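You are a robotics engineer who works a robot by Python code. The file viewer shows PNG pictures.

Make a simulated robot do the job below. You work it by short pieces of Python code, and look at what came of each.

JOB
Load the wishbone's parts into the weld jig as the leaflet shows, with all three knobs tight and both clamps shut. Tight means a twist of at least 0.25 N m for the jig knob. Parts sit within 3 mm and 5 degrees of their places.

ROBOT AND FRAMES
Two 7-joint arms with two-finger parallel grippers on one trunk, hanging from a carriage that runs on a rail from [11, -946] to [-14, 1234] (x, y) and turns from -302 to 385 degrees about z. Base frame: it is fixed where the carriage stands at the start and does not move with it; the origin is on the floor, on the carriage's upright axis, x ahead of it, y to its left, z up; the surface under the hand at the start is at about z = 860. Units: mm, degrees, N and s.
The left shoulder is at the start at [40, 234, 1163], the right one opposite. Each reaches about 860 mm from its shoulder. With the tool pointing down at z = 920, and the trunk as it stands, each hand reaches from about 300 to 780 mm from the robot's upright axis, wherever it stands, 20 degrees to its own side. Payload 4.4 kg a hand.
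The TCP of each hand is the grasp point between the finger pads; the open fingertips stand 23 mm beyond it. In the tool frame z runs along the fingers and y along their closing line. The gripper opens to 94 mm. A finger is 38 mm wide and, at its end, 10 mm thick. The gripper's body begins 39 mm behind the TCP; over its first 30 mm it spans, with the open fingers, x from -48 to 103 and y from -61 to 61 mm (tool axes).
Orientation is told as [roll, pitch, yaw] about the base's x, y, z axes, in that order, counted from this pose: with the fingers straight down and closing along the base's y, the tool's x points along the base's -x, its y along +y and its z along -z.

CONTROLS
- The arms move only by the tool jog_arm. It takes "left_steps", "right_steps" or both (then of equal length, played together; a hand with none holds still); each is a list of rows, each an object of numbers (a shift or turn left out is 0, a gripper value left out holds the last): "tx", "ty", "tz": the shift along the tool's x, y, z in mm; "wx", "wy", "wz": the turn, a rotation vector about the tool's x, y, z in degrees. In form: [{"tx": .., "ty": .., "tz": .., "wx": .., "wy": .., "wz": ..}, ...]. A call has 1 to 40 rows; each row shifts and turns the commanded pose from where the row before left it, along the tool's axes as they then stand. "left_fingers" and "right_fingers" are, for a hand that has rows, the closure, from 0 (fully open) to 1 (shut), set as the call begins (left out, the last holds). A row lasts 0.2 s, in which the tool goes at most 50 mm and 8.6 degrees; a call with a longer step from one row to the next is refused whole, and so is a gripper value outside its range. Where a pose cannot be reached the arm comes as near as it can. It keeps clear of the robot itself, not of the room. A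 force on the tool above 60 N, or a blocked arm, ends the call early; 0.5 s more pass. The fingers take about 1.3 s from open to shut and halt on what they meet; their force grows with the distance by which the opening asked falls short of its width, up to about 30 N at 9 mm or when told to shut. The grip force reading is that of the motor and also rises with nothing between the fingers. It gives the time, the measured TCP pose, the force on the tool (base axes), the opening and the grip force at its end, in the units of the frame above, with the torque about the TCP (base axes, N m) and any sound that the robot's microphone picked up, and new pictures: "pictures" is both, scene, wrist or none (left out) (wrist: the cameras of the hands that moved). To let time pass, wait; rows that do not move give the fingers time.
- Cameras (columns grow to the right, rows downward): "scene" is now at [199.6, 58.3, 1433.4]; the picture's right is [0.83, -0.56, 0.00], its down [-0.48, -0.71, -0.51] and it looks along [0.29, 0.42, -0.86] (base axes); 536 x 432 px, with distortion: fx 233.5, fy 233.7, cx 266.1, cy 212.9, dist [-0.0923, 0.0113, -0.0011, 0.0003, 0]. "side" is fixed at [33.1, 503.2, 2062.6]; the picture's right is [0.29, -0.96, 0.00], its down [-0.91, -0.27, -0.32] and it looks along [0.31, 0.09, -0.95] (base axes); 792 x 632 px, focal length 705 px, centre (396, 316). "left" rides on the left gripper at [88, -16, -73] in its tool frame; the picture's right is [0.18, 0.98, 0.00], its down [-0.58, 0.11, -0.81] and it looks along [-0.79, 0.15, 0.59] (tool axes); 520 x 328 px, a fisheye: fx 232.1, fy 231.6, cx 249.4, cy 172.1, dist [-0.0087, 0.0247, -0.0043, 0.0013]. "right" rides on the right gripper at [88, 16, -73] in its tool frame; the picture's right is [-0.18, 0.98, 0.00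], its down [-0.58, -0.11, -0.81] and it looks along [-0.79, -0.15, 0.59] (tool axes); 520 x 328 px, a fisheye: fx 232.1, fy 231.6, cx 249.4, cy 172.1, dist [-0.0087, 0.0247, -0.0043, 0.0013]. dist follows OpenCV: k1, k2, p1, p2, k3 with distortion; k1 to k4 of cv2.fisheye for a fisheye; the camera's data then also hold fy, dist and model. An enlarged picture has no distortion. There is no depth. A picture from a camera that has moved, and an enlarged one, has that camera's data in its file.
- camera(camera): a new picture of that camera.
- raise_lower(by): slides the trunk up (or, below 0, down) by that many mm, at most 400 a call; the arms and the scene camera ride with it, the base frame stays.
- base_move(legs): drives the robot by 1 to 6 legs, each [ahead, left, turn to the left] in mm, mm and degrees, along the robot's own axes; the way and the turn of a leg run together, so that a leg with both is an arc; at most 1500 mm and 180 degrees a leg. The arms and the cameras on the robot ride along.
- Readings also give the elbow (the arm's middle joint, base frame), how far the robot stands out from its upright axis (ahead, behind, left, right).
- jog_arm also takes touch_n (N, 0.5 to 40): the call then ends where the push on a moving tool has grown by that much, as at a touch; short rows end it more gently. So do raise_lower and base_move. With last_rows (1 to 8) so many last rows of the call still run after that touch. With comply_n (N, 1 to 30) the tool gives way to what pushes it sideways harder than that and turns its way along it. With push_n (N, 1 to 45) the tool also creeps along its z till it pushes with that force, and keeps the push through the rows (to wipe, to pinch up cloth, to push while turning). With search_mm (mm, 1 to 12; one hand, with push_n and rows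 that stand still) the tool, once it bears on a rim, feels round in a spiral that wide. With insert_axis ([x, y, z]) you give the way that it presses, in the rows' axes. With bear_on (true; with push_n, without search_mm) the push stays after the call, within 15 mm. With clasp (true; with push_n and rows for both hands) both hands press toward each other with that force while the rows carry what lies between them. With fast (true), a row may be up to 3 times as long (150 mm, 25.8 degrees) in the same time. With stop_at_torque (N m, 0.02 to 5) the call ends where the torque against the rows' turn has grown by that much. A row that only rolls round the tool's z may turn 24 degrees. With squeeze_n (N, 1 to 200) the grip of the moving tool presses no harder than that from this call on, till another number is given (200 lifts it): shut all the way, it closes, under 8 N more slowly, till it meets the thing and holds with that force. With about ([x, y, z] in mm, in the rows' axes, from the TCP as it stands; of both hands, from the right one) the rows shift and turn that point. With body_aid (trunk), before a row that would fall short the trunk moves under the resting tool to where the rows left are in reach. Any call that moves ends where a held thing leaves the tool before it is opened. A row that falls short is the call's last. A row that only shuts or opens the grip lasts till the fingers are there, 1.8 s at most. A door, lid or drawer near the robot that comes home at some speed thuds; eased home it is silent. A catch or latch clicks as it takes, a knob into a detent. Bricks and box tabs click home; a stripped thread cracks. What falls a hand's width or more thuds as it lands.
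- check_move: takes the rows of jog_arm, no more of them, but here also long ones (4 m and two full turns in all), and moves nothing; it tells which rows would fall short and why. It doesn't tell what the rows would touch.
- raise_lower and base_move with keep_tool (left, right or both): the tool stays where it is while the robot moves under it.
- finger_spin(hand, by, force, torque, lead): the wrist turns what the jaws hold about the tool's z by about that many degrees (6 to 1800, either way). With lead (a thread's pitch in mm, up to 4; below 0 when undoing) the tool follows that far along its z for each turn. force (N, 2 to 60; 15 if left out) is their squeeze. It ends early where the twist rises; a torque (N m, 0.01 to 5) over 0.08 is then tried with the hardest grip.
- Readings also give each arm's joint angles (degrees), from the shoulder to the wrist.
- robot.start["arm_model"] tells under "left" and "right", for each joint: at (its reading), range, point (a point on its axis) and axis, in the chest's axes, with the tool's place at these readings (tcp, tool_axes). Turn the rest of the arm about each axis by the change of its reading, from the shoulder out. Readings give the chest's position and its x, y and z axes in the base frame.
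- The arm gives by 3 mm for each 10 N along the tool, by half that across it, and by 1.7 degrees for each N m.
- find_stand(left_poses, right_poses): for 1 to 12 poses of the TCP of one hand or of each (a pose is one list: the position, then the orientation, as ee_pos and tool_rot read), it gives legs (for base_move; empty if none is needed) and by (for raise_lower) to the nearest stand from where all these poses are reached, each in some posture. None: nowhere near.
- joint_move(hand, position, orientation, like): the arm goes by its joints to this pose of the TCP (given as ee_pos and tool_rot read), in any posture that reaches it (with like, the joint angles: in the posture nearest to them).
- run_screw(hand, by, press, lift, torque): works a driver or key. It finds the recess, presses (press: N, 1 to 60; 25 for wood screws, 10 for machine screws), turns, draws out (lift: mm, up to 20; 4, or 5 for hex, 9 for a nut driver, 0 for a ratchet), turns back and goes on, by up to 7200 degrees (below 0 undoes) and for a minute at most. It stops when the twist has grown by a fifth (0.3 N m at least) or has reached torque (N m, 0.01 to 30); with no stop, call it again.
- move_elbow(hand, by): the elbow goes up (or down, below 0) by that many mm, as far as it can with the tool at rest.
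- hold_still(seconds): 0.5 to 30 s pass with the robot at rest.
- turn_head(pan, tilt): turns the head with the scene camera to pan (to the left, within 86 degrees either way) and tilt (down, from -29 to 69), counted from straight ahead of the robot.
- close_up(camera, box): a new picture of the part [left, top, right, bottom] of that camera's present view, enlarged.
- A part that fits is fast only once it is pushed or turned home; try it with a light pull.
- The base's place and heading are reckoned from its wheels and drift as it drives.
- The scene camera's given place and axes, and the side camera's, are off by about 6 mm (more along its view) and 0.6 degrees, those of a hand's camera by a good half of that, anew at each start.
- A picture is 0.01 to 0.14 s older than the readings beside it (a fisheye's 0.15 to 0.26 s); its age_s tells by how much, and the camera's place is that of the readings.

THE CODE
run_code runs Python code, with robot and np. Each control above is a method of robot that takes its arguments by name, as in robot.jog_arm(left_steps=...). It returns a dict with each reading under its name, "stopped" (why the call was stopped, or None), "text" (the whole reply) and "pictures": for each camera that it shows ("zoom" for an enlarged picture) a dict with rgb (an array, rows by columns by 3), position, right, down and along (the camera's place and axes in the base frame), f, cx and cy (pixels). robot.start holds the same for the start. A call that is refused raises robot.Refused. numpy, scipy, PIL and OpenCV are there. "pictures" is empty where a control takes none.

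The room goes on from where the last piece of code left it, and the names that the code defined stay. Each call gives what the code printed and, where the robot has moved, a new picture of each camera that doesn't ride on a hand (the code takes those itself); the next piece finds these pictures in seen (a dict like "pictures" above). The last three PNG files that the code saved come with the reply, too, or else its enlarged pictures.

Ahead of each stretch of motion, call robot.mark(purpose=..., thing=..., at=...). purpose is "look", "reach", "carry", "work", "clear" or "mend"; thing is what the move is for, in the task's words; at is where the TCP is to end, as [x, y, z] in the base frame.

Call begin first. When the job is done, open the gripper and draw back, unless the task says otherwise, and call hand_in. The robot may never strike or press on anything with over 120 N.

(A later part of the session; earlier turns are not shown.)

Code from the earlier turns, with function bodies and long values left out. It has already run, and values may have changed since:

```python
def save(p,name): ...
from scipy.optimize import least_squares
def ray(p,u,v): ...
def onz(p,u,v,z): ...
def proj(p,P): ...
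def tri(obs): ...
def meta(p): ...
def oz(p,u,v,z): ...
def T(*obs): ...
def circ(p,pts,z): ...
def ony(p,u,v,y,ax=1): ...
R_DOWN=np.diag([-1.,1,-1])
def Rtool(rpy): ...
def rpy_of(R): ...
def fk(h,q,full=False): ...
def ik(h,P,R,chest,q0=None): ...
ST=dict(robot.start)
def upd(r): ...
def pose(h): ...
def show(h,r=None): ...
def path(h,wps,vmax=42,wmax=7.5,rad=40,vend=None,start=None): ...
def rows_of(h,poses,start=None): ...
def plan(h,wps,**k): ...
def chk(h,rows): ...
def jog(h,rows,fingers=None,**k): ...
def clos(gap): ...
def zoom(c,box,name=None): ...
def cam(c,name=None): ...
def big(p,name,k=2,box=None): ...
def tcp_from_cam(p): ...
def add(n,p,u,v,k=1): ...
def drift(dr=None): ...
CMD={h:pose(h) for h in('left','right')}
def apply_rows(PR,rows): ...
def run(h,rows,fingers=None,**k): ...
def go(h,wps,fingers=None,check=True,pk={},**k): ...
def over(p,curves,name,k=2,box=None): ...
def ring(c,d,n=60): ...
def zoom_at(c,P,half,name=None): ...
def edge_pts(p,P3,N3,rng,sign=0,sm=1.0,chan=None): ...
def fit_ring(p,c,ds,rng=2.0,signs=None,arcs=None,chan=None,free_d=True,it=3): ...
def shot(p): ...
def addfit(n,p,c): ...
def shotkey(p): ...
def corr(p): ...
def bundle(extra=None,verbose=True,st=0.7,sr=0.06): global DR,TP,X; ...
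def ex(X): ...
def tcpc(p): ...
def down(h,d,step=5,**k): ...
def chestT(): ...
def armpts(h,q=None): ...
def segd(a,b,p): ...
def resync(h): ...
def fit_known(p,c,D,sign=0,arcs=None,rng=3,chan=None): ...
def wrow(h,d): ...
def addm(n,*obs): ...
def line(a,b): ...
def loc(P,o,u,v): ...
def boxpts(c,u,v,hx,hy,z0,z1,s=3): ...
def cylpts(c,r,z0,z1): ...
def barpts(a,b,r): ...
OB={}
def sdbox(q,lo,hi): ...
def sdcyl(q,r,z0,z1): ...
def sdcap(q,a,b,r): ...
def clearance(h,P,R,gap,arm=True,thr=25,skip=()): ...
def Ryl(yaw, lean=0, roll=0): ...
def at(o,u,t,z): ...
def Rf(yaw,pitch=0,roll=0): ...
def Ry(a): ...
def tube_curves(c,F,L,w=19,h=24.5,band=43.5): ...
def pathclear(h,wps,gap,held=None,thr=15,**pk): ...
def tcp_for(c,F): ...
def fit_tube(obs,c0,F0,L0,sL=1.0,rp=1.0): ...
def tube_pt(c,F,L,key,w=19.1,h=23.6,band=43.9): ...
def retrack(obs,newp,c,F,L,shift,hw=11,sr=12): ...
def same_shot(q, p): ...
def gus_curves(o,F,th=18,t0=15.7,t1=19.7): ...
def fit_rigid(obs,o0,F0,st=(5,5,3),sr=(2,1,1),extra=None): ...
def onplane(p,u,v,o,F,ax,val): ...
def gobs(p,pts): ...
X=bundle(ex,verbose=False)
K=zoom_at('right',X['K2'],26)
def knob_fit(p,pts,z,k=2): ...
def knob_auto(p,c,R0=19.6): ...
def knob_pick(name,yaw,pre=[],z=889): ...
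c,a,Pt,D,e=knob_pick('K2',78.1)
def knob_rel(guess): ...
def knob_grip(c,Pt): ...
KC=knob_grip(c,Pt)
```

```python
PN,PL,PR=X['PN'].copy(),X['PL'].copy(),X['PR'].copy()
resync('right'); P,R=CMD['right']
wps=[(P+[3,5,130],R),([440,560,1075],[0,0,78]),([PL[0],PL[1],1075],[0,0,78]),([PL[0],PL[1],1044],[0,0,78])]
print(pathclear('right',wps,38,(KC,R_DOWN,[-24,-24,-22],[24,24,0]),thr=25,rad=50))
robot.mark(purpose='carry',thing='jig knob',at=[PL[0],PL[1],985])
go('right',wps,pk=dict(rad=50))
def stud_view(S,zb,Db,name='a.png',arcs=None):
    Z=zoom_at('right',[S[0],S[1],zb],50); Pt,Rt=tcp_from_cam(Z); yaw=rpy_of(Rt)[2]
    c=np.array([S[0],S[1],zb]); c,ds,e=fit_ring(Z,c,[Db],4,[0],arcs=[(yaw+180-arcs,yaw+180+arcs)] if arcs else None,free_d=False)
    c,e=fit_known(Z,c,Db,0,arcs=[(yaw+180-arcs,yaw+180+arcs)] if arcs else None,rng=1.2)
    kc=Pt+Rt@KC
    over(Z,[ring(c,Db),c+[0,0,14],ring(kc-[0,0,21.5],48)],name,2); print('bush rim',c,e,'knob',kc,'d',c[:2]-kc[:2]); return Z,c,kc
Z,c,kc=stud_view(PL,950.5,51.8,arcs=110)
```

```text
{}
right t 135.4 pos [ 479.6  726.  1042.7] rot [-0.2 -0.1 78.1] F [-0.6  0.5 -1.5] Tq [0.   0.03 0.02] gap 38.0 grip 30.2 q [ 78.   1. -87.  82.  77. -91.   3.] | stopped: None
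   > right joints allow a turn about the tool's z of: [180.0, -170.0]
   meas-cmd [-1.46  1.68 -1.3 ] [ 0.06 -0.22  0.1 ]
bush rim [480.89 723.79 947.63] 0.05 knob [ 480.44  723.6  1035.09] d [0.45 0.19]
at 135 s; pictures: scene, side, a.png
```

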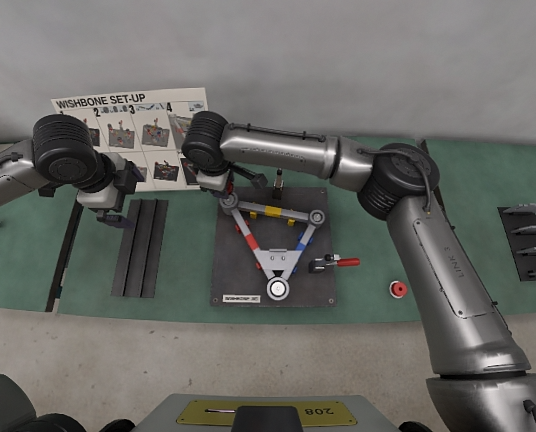

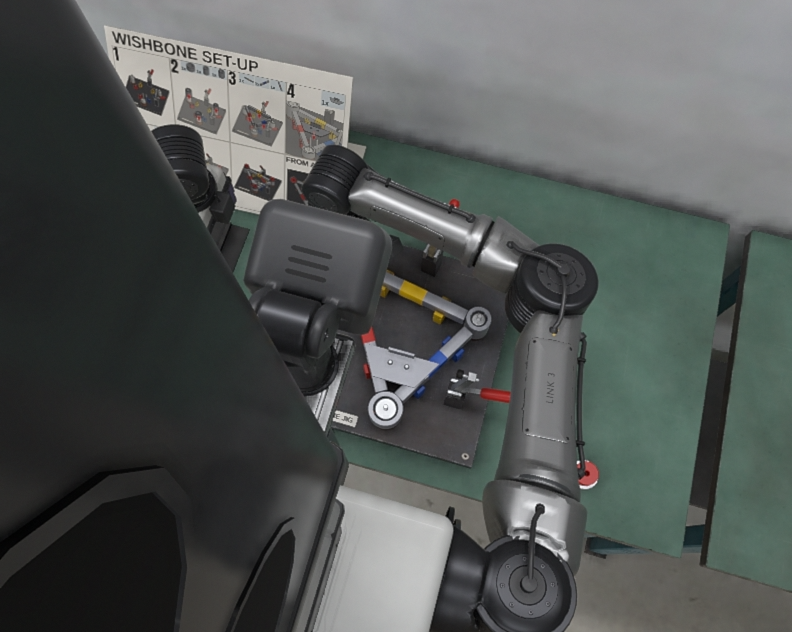

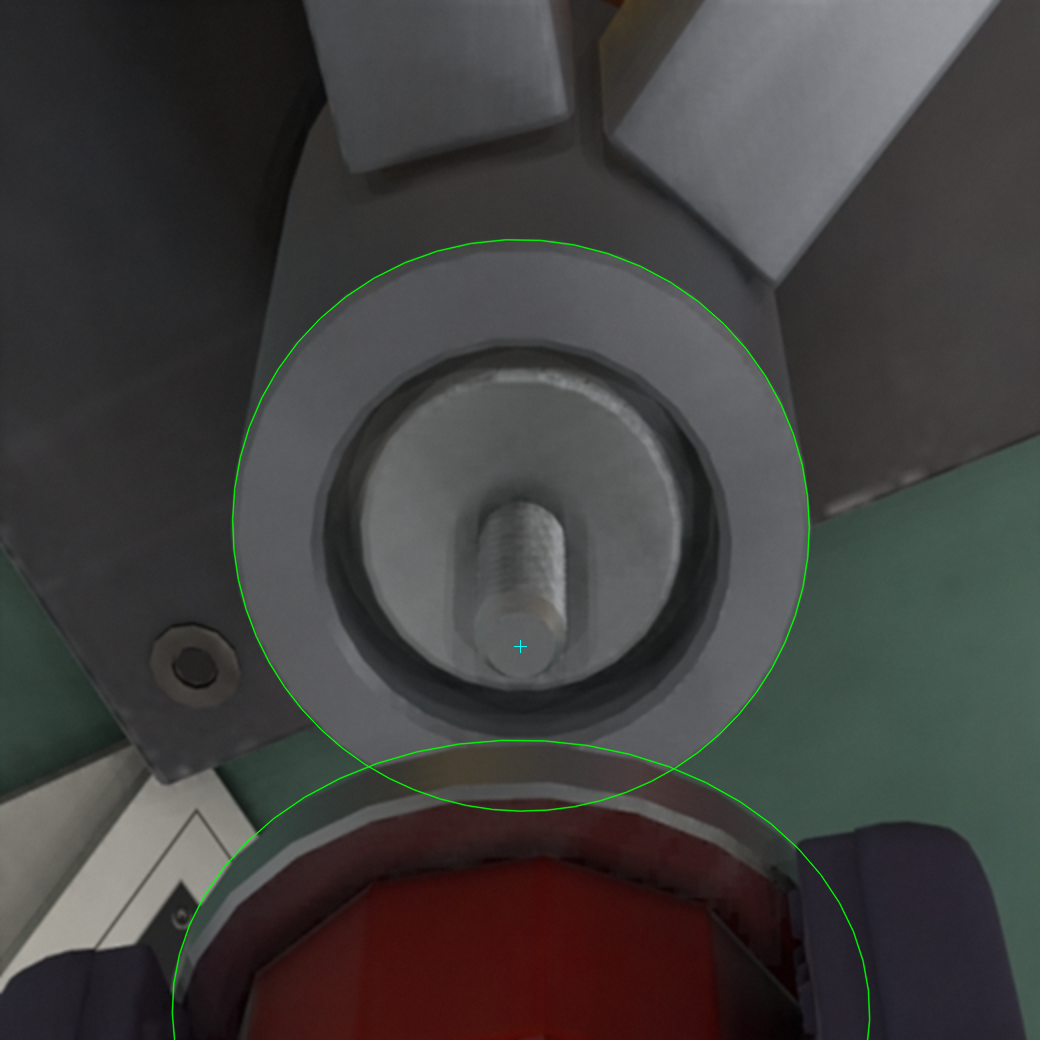

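```python
P,R=CMD['right']; d=np.r_[c[:2]-kc[:2],-48]
go('right',[(P+[d[0],d[1],-20],R),(P+d,R)],pk=dict(vmax=22))
Z,c,kc=stud_view(PL,949,51.8,arcs=75)
LZ=zoom_at('left',[PL[0],PL[1],965],30); over(LZ,[PL,ring([PL[0],PL[1],950],52)],'b.png')
SZ=zoom_at('scene',[PL[0],PL[1],965],36); over(SZ,[PL,ring([PL[0],PL[1],950],52)],'c.png')
```

```text
right t 136.8 pos [479.3 725.9 993.8] rot [-0.2 -0.1 78.1] F [-0.5 -0.4 -1.1] Tq [ 0.   -0.01  0.03] gap 38.0 grip 29.7 q [ 74.   1. -89.  80.  74. -88.   2.] | stopped: None
   > right joints allow a turn about the tool's z of: [190.0, -170.0]
   meas-cmd [-2.22  1.39 -2.2 ] [ 0.06 -0.22  0.1 ]
bush rim [481.47 724.57 949.67] 0.05 knob [479.   725.03 987.64] d [ 2.47 -0.46]
at 137 s; pictures: scene, side, a.png, b.png, c.png
```

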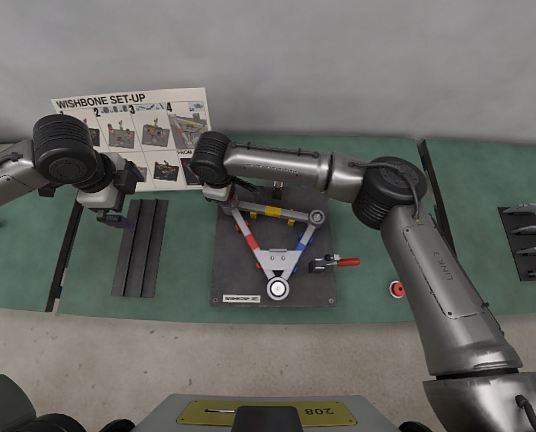

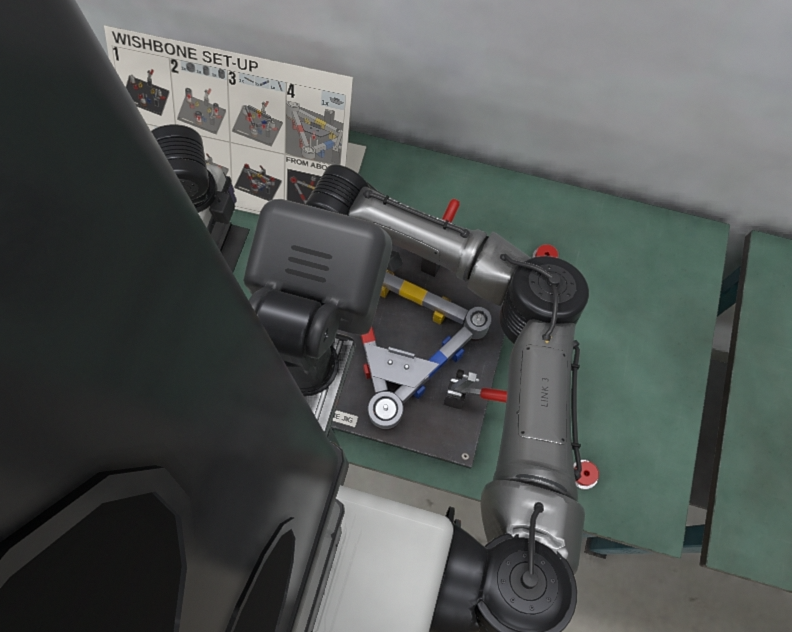

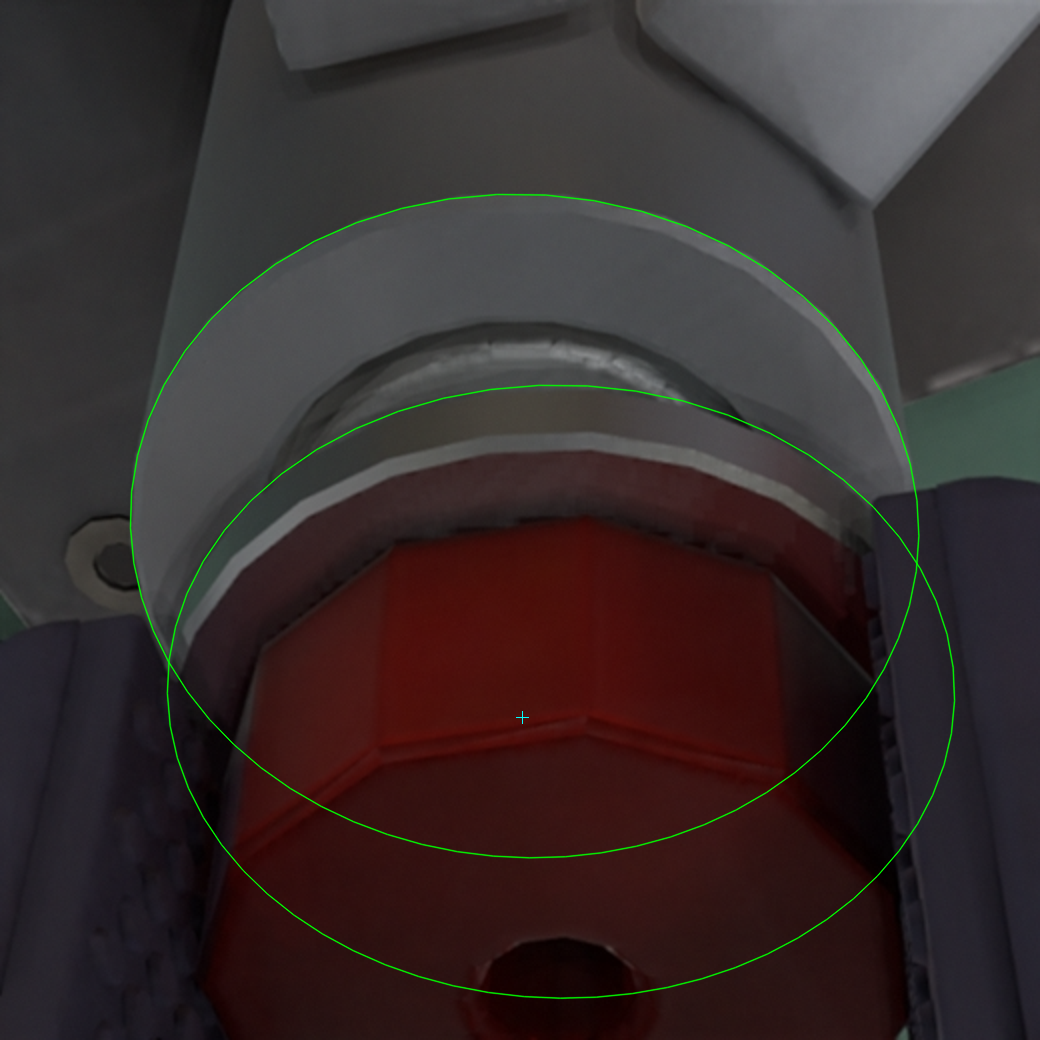

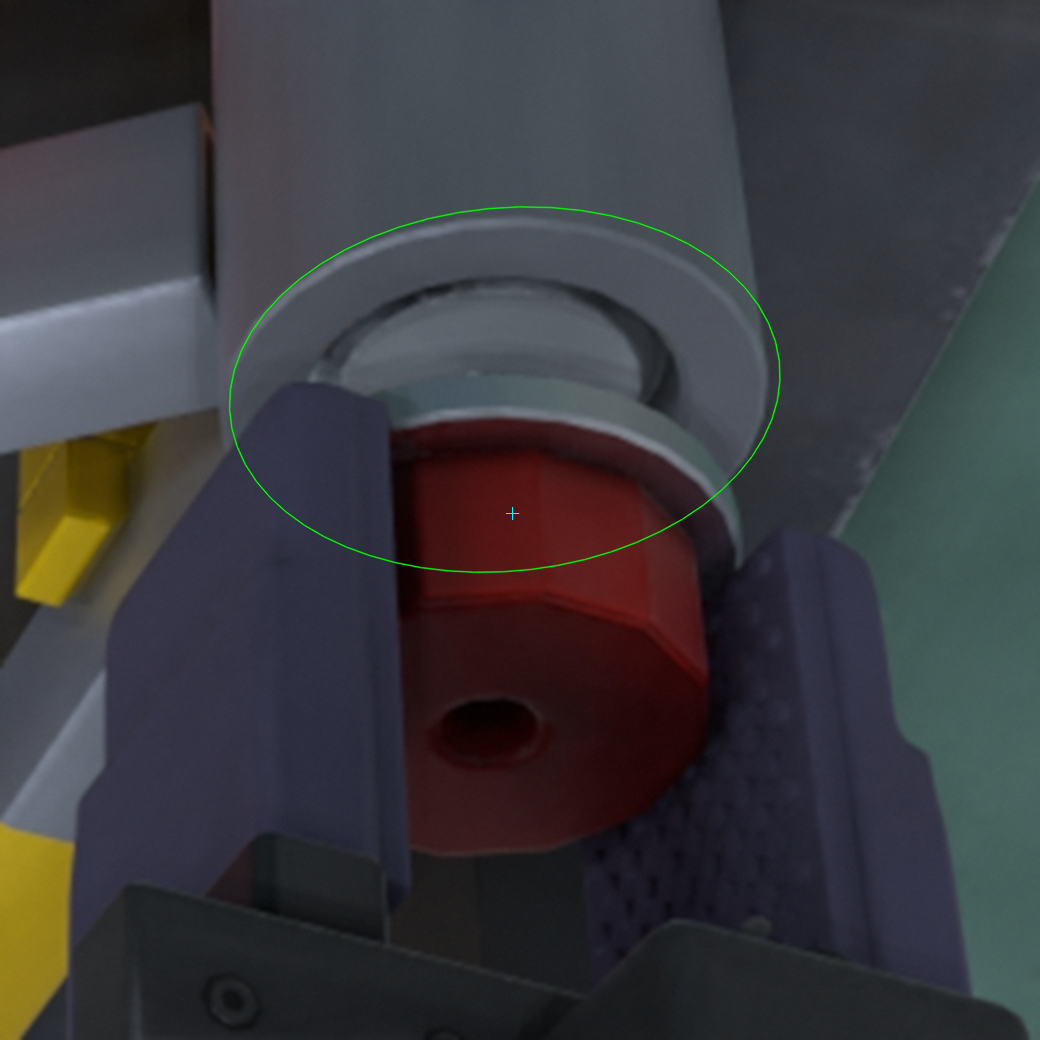

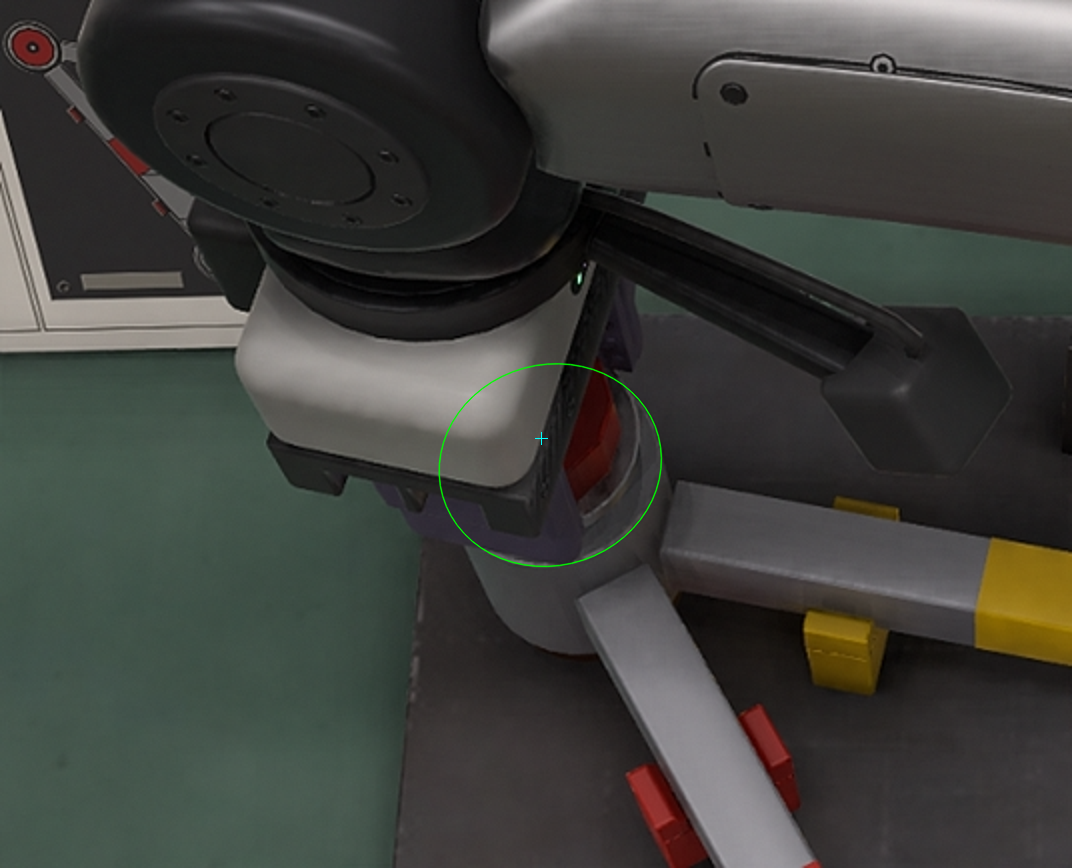

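```python
d=c[:2]-kc[:2]
run('right',[wrow('right',[d[0],d[1],-0.5])])
Z,c,kc=stud_view(PL,949,51.8,arcs=75); d=c[:2]-kc[:2]; assert np.linalg.norm(d)<2.5
run('right',[wrow('right',[d[0],d[1],-0.5])]+[wrow('right',[0,0,-2])]*10,touch_n=6)
Z,c,kc=stud_view(PL,949,51.8,arcs=60); print('knob bottom above bush',kc[2]-21.5-c[2])
LZ=zoom_at('left',[PL[0],PL[1],965],30); big(LZ,'b.png')
```

```text
right t 137.5 pos [481.9 725.6 992.9] rot [-0.2 -0.1 78.1] F [ 1.  -0.4  0.2] Tq [-0.01  0.01  0.01] gap 38.0 grip 30.1 q [ 74.   0. -89.  79.  74. -87.   2.] | stopped: None
   > right joints allow a turn about the tool's z of: [190.0, -170.0]
   meas-cmd [-2.09  1.54 -2.6 ] [ 0.06 -0.22  0.1 ]
bush rim [482.   724.14 950.77] 0.05 knob [482.45 724.39 987.07] d [-0.44 -0.25]
right t 138.9 pos [482.5 724.2 991. ] rot [-0.1 -0.1 78.1] F [-0.6 -0.3  0.8] Tq [-0.01  0.   -0.01] gap 38.0 grip 30.1 q [ 73.   1. -89.  79.  73. -87.   2.] | stopped: stopped in row 5 (right hand): the force on the tool changed by as much as was asked; the commanded pose now lies on the row's line, as far along as the tool got
   > right joints allow a turn about the tool's z of: [190.0, -170.0]
   > stopped in row 5 (right hand): the force on the tool changed by as much as was asked; the commanded pose now lies on the row's line, as far along as the tool got
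bush rim [482.21 725.18 951.15] 0.04 knob [483.15 725.16 984.26] d [-0.95  0.02]
knob bottom above bush 11.610936337545468
at 139 s; pictures: scene, side, a.png, b.png
```

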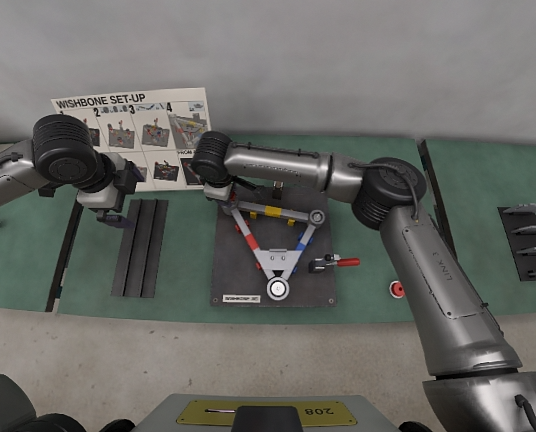

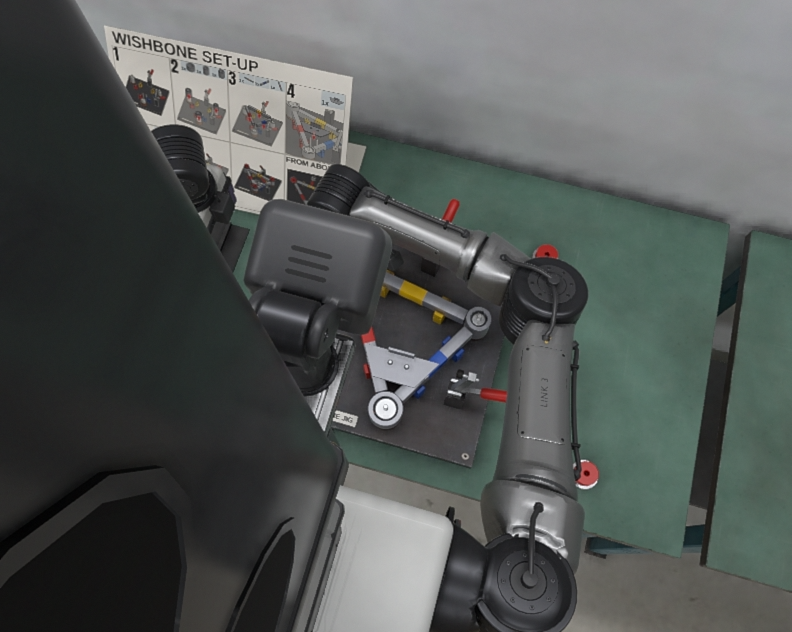

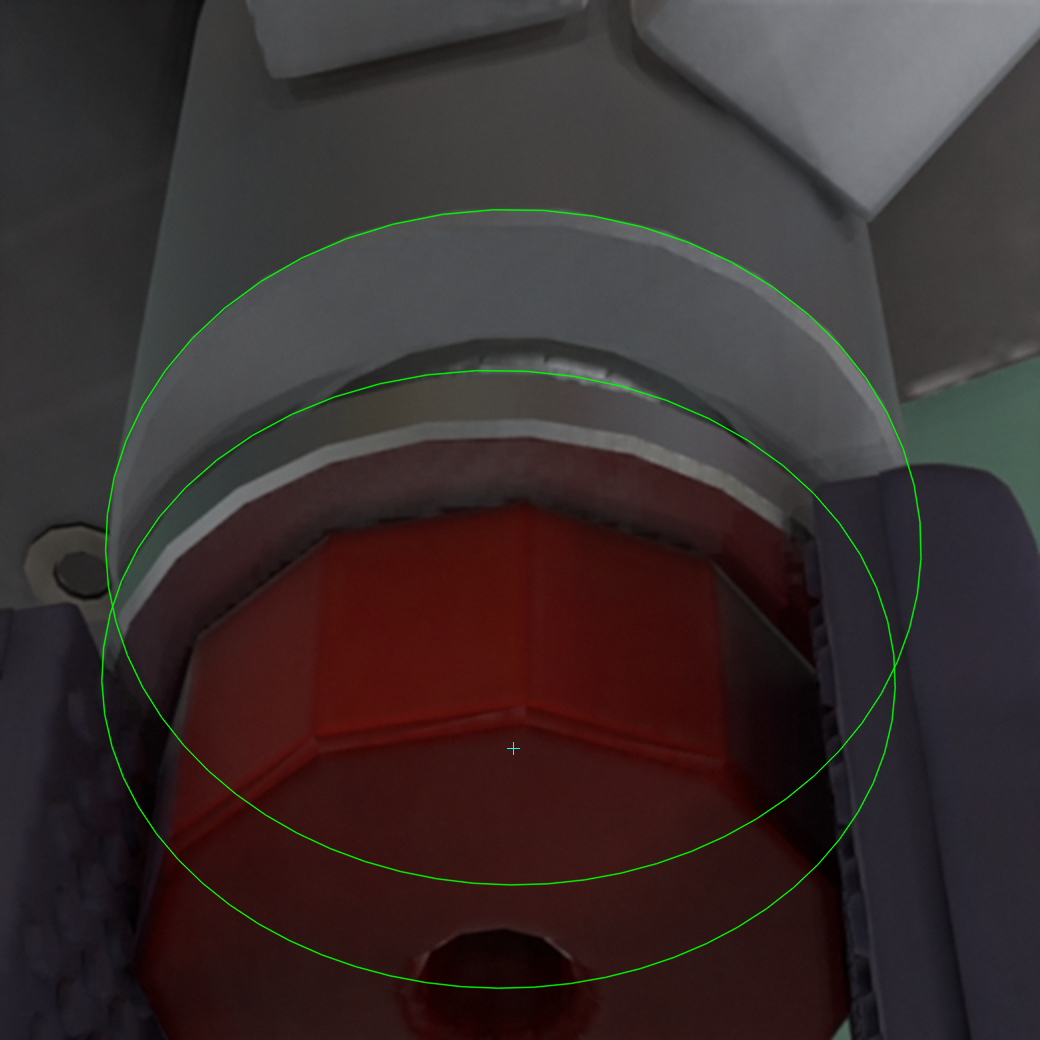

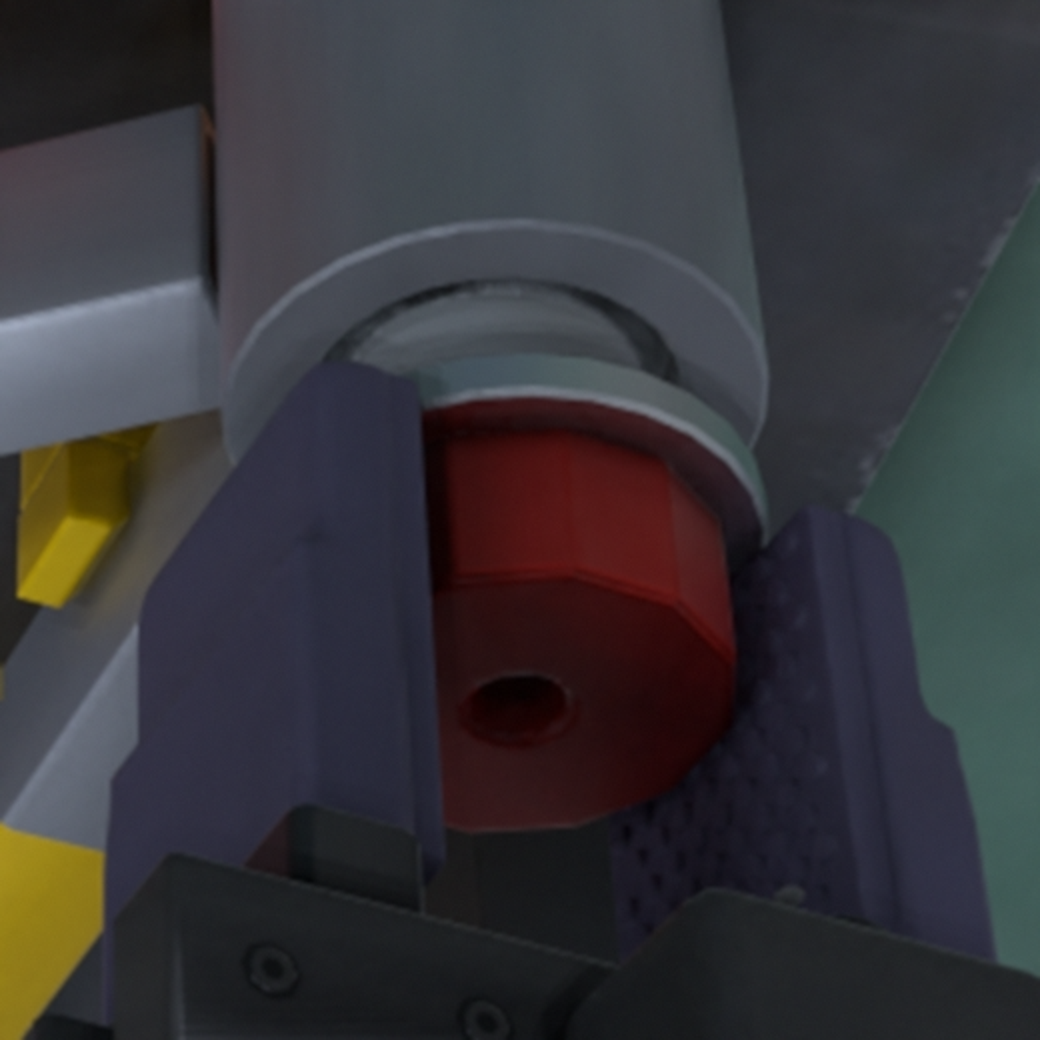

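```python
robot.mark(purpose='work',thing='jig knob',at=[482,724.5,979])
r0=wrow('right',[-0.7,0,0])
run('right',[r0,{}]+[dict(wz=15.)]*10+[{}],push_n=6)
Z,c,kc=stud_view(PL,950,51.8,arcs=60); print('knob bottom above bush',kc[2]-21.5-c[2])
LZ=zoom_at('left',[PL[0],PL[1],965],30); big(LZ,'b.png')
```

```text
right t 141.7 pos [481.5 723.  981.4] rot [  0.2   0.2 -72.1] F [-4.7 -3.5  5.6] Tq [-0.03  0.02  0.07] gap 38.0 grip 30.1 q [  58.   -2.  -70.   79.   54. -102.  144.] | stopped: None
   > right joints allow a turn about the tool's z of: [40.0, -320.0]
bush rim [481.11 721.06 944.11] 0.08 knob [481.35 723.48 974.49] d [-0.24 -2.42]
knob bottom above bush 8.877806448584238
at 142 s; pictures: scene, side, a.png, b.png
```

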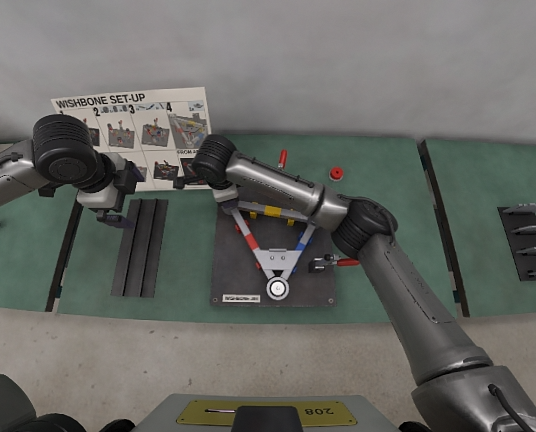

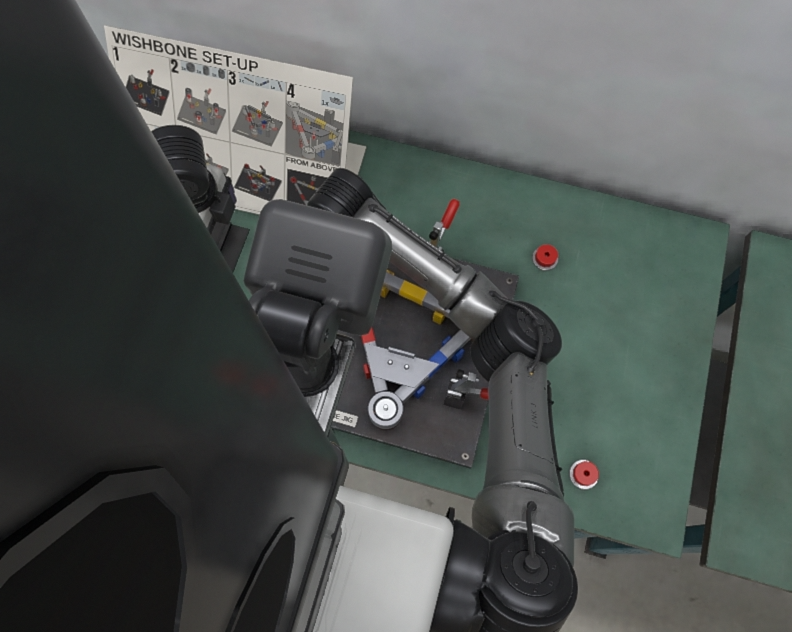

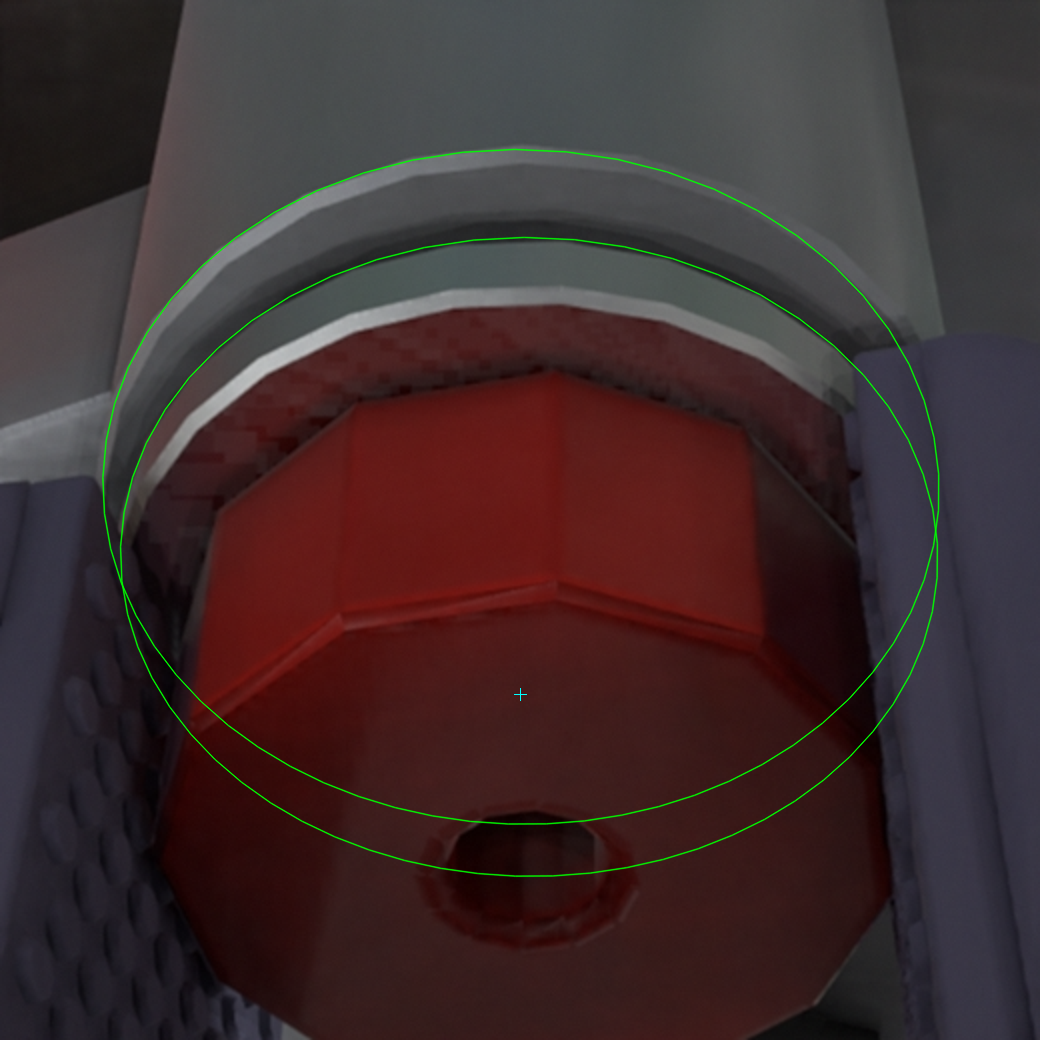

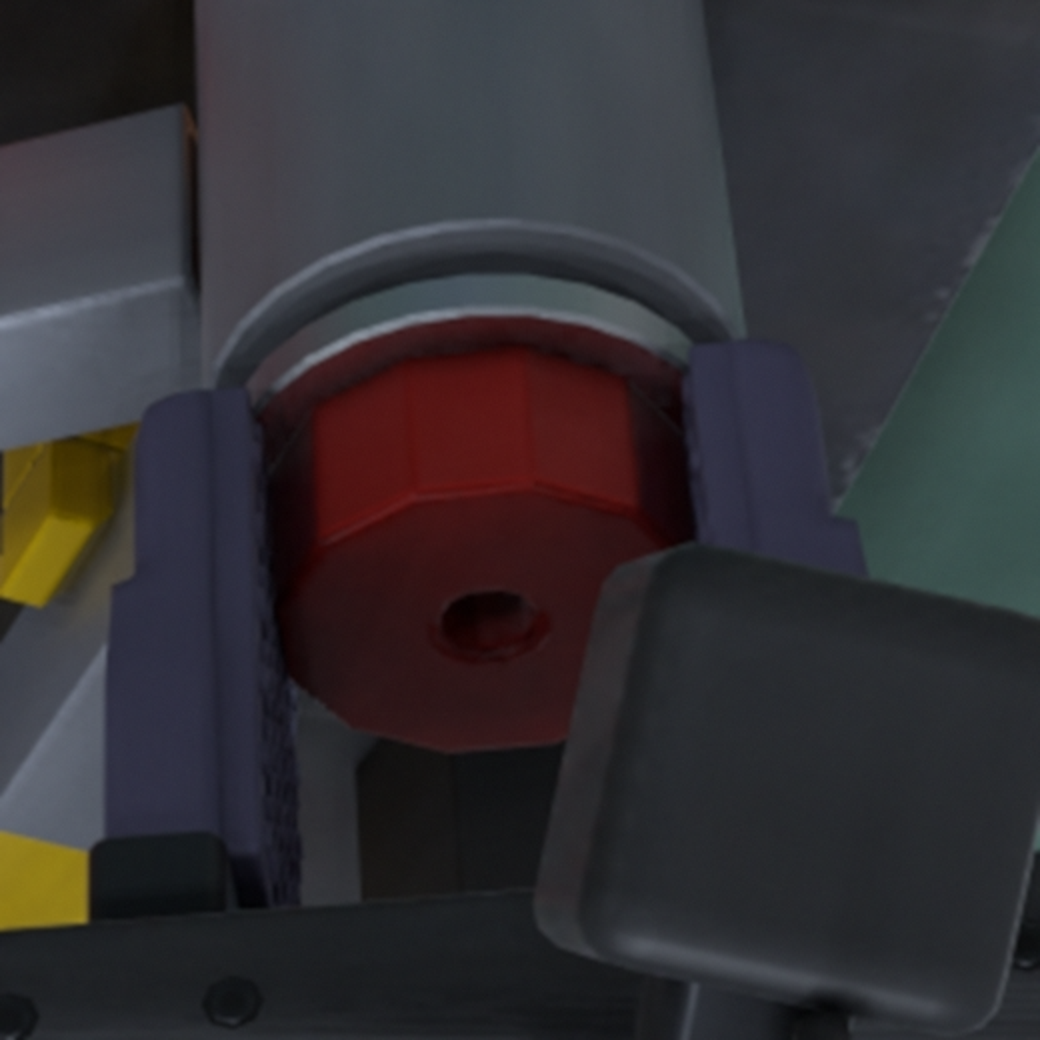

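```python
def armclear(h):
    pts=armpts(h); o=[]
    for n,W in OB.items():
        d=[sdcap(W,pts[4],pts[5],30).min(),sdcap(W,pts[3],pts[4],58).min(),sdcap(W,pts[2],pts[3],50).min()]
        if min(d)<60: o.append((n,np.round(d)))
    print('elbow',ST[h+'_elbow'],o)
armclear('right'); print(ST['text'])
z=zoom('side',[400,250,600,420],'a.png')
```

```text
elbow [356.5, 423.4, 1093.7] [('c2arm', array([82., 14., 22.])), ('c2handle', array([135.,  43.,  51.]))]
t: 141.7
left_ee_pos: [402.9, 902.2, 1121.8]
left_tool_rot: [-0.2, 0.1, -88.7]
left_contact_force: [-0.2, -0.7, -0.6]
left_torque: [-0.04, 0.02, 0.0]
left_finger_gap: 94.0
left_grasp_force: 0.0
left_joint angles: [91.4, 63.9, -91.6, 125.5, 90.5, -89.6, -27.8]
left_elbow: [217.7, 1170.5, 1285.8]
right_ee_pos: [481.5, 723.0, 981.4]
right_tool_rot: [0.2, 0.2, -72.1]
right_contact_force: [-4.7, -3.5, 5.6]
right_torque: [-0.03, 0.02, 0.07]
right_finger_gap: 38.0
right_grasp_force: 30.1
right_joint angles: [57.9, -2.1, -69.6, 78.9, 53.5, -101.7, 144.0]
right_elbow: [356.5, 423.4, 1093.7]
right joints allow a turn about the tool's z of: [40.0, -320.0]
trunk travel left (down, up): [-421.0, 349.0]
robot x, y, heading: [-15.6, 610.6, 1.0]
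stands out: [543.0, 94.0, 625.0, 297.0]
chest position: [-6.7, 611.2, 1284.5]
chest axes: [[0.9999, 0.0131, -0.0004], [-0.0131, 0.9999, -0.0004], [0.0004, 0.0004, 1.0]]
head pan, tilt: [0.0, 68.8]
at 142 s; pictures: a.png
```

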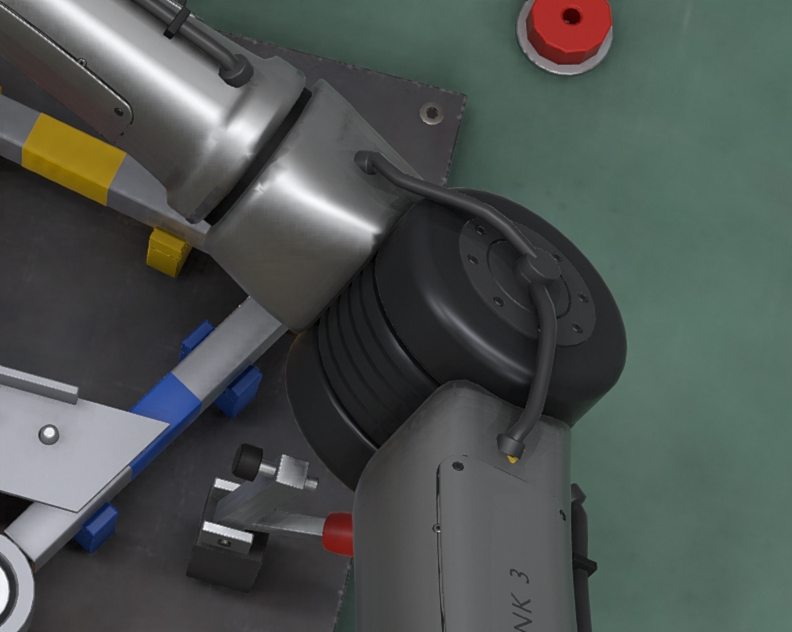

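```python
for yw in range(-90,271,30): print(yw,clearance('right',[481,724,980],[0,0,yw],48,arm=False,thr=30,skip=('PL',)))
run('right',[{}],fingers=clos(48))
resync('right')
run('right',[dict(wz=-22.5)]*8)
armclear('right')
p=cam('right'); c,a,Pt,Rt=knob_rel(tcp_from_cam(p)[0]-[0,0,7.5])
```

```text
-90 [('ytube', 'finger', 27.2), ('rtube', 'finger', 25.0)]
-60 [('ytube', 'finger', 25.0), ('rtube', 'finger', 25.0)]
-30 [('ytube', 'finger', 25.0), ('rtube', 'finger', 25.0)]
0 [('ytube', 'finger', 25.0), ('rtube', 'finger', 25.1)]
30 [('ytube', 'finger', 25.0), ('rtube', 'finger', 29.6)]
60 [('ytube', 'finger', 25.7), ('rtube', 'finger', 25.1)]
90 [('ytube', 'finger', 27.2), ('rtube', 'finger', 25.0)]
120 [('c1arm', 'cam', 21.5), ('ytube', 'finger', 25.0), ('rtube', 'finger', 25.0)]
150 [('ytube', 'finger', 25.0), ('rtube', 'finger', 25.0)]
180 [('ytube', 'finger', 25.0), ('rtube', 'finger', 25.1)]
210 [('ytube', 'finger', 25.0), ('rtube', 'finger', 29.6)]
240 [('ytube', 'finger', 25.7), ('rtube', 'finger', 25.1)]
270 [('ytube', 'finger', 27.2), ('rtube', 'finger', 25.0)]
right t 143.4 pos [480.6 723.1 982.6] rot [  0.1   0.1 -72.7] F [0.1 0.  0.4] Tq [ 0.03  0.   -0.03] gap 48.1 grip 0.1 q [  58.   -2.  -69.   79.   53. -102.  144.] | stopped: None
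   > right joints allow a turn about the tool's z of: [40.0, -320.0]
   meas-cmd [-0.9  0.1  1.2] [-0.13  0.07 -0.6 ]
right t 145.5 pos [481.1 723.4 979.4] rot [  0.3  -0.4 108.3] F [-1.5 -0.4 -0.1] Tq [ 0.01  0.07 -0.02] gap 48.3 grip 0.2 q [ 72.   1. -90.  78.  73. -86. -29.] | stopped: None
   > right joints allow a turn about the tool's z of: [220.0, -140.0]
   meas-cmd [-0.98  0.22 -1.51] [0.16 0.47 1.  ]
elbow [395.0, 410.9, 1170.3] []
knob [482.09 723.62 974.56] 39.96 15.2 0.15 rel [-0.03 -0.34 -4.44] tool [0.34 0.12 4.44]
at 145 s; pictures: scene, side, a.png
```

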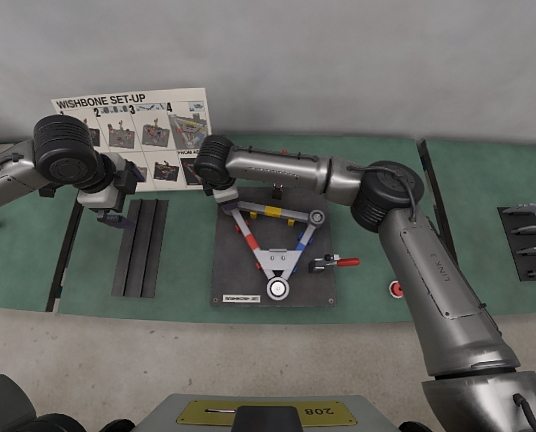

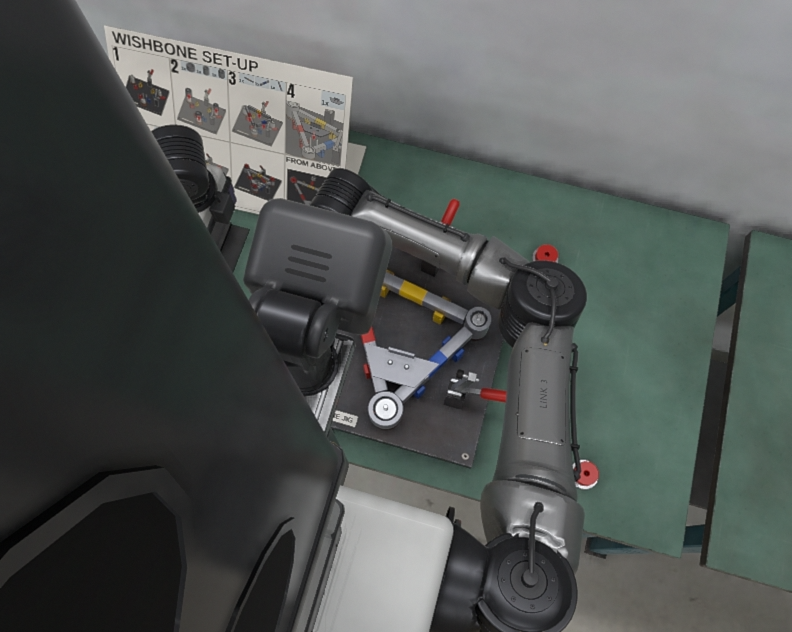

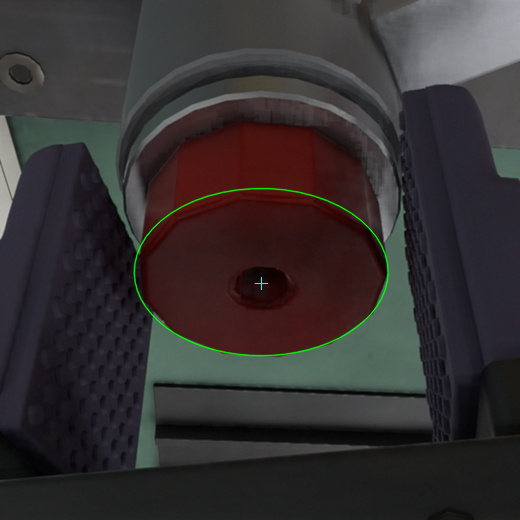

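```python
run('right',[dict(tz=-3.5),dict(wz=-21),dict(wz=-21)])
p=cam('right'); c,a,Pt,Rt=knob_rel(tcp_from_cam(p)[0]-[0,0,7.5])
t0=ST['t']
r=upd(robot.finger_spin(hand='right',by=360,lead=1.25,torque=0.4)); show('right'); print(ST['t']-t0); armclear('right')
resync('right'); p=cam('right'); c,a,Pt,Rt=knob_rel(tcp_from_cam(p)[0]-[0,0,7.5])
LZ=zoom_at('left',[PL[0],PL[1],965],30); big(LZ,'b.png')
```

```text
right t 146.5 pos [482.6 723.2 984.1] rot [  0.   -0.1 150.2] F [-0.3  0.   0.5] Tq [-0.01 -0.01 -0.02] gap 48.0 grip 0.1 q [ 75.   1. -93.  79.  76. -84. -70.] | stopped: None
   > right joints allow a turn about the tool's z of: [260.0, -100.0]
   meas-cmd [ 0.53  0.03 -0.31] [-0.08  0.15  0.9 ]
knob [482.87 723.67 975.92] 39.89 15.8 0.14 rel [-0.01 -0.29 -7.21] tool [0.15 0.26 7.21]
right t 154.1 pos [480.8 723.  982.8] rot [ -0.1   0.1 -78.6] F [-8.   2.3 -0.1] Tq [ 0.05  0.13 -0.01] gap 38.5 grip 13.6 q [  53.   -5.  -62.   79.   46. -107.  147.] | stopped: the arm was blocked (upper arm on something outside); the commanded pose is now the measured one
   > the right forearm leant on something, up to 28 N
   > hardest press of base, trunk or arm so far: 51 N
   > stops so far: 1
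   > stopped: the arm was blocked (upper arm on something outside); the commanded pose is now the measured one
   > fingers rolled: 191.0
   > strokes: 2
7.599999999999994
elbow [338.6, 439.0, 1074.1] [('c2base', array([110.,  51.,  59.])), ('c2arm', array([ 67., -15.,  -7.])), ('c2handle', array([121.,  20.,  28.]))]
knob [481.81 723.76 973.9 ] 39.76 29.5 0.16 rel [ -0.21  -0.62 -10.13] tool [-0.57 -0.31 10.13]
at 154 s; hardest press of base, trunk or arm so far: 51 N; pictures: scene, side, a.png, b.png
```

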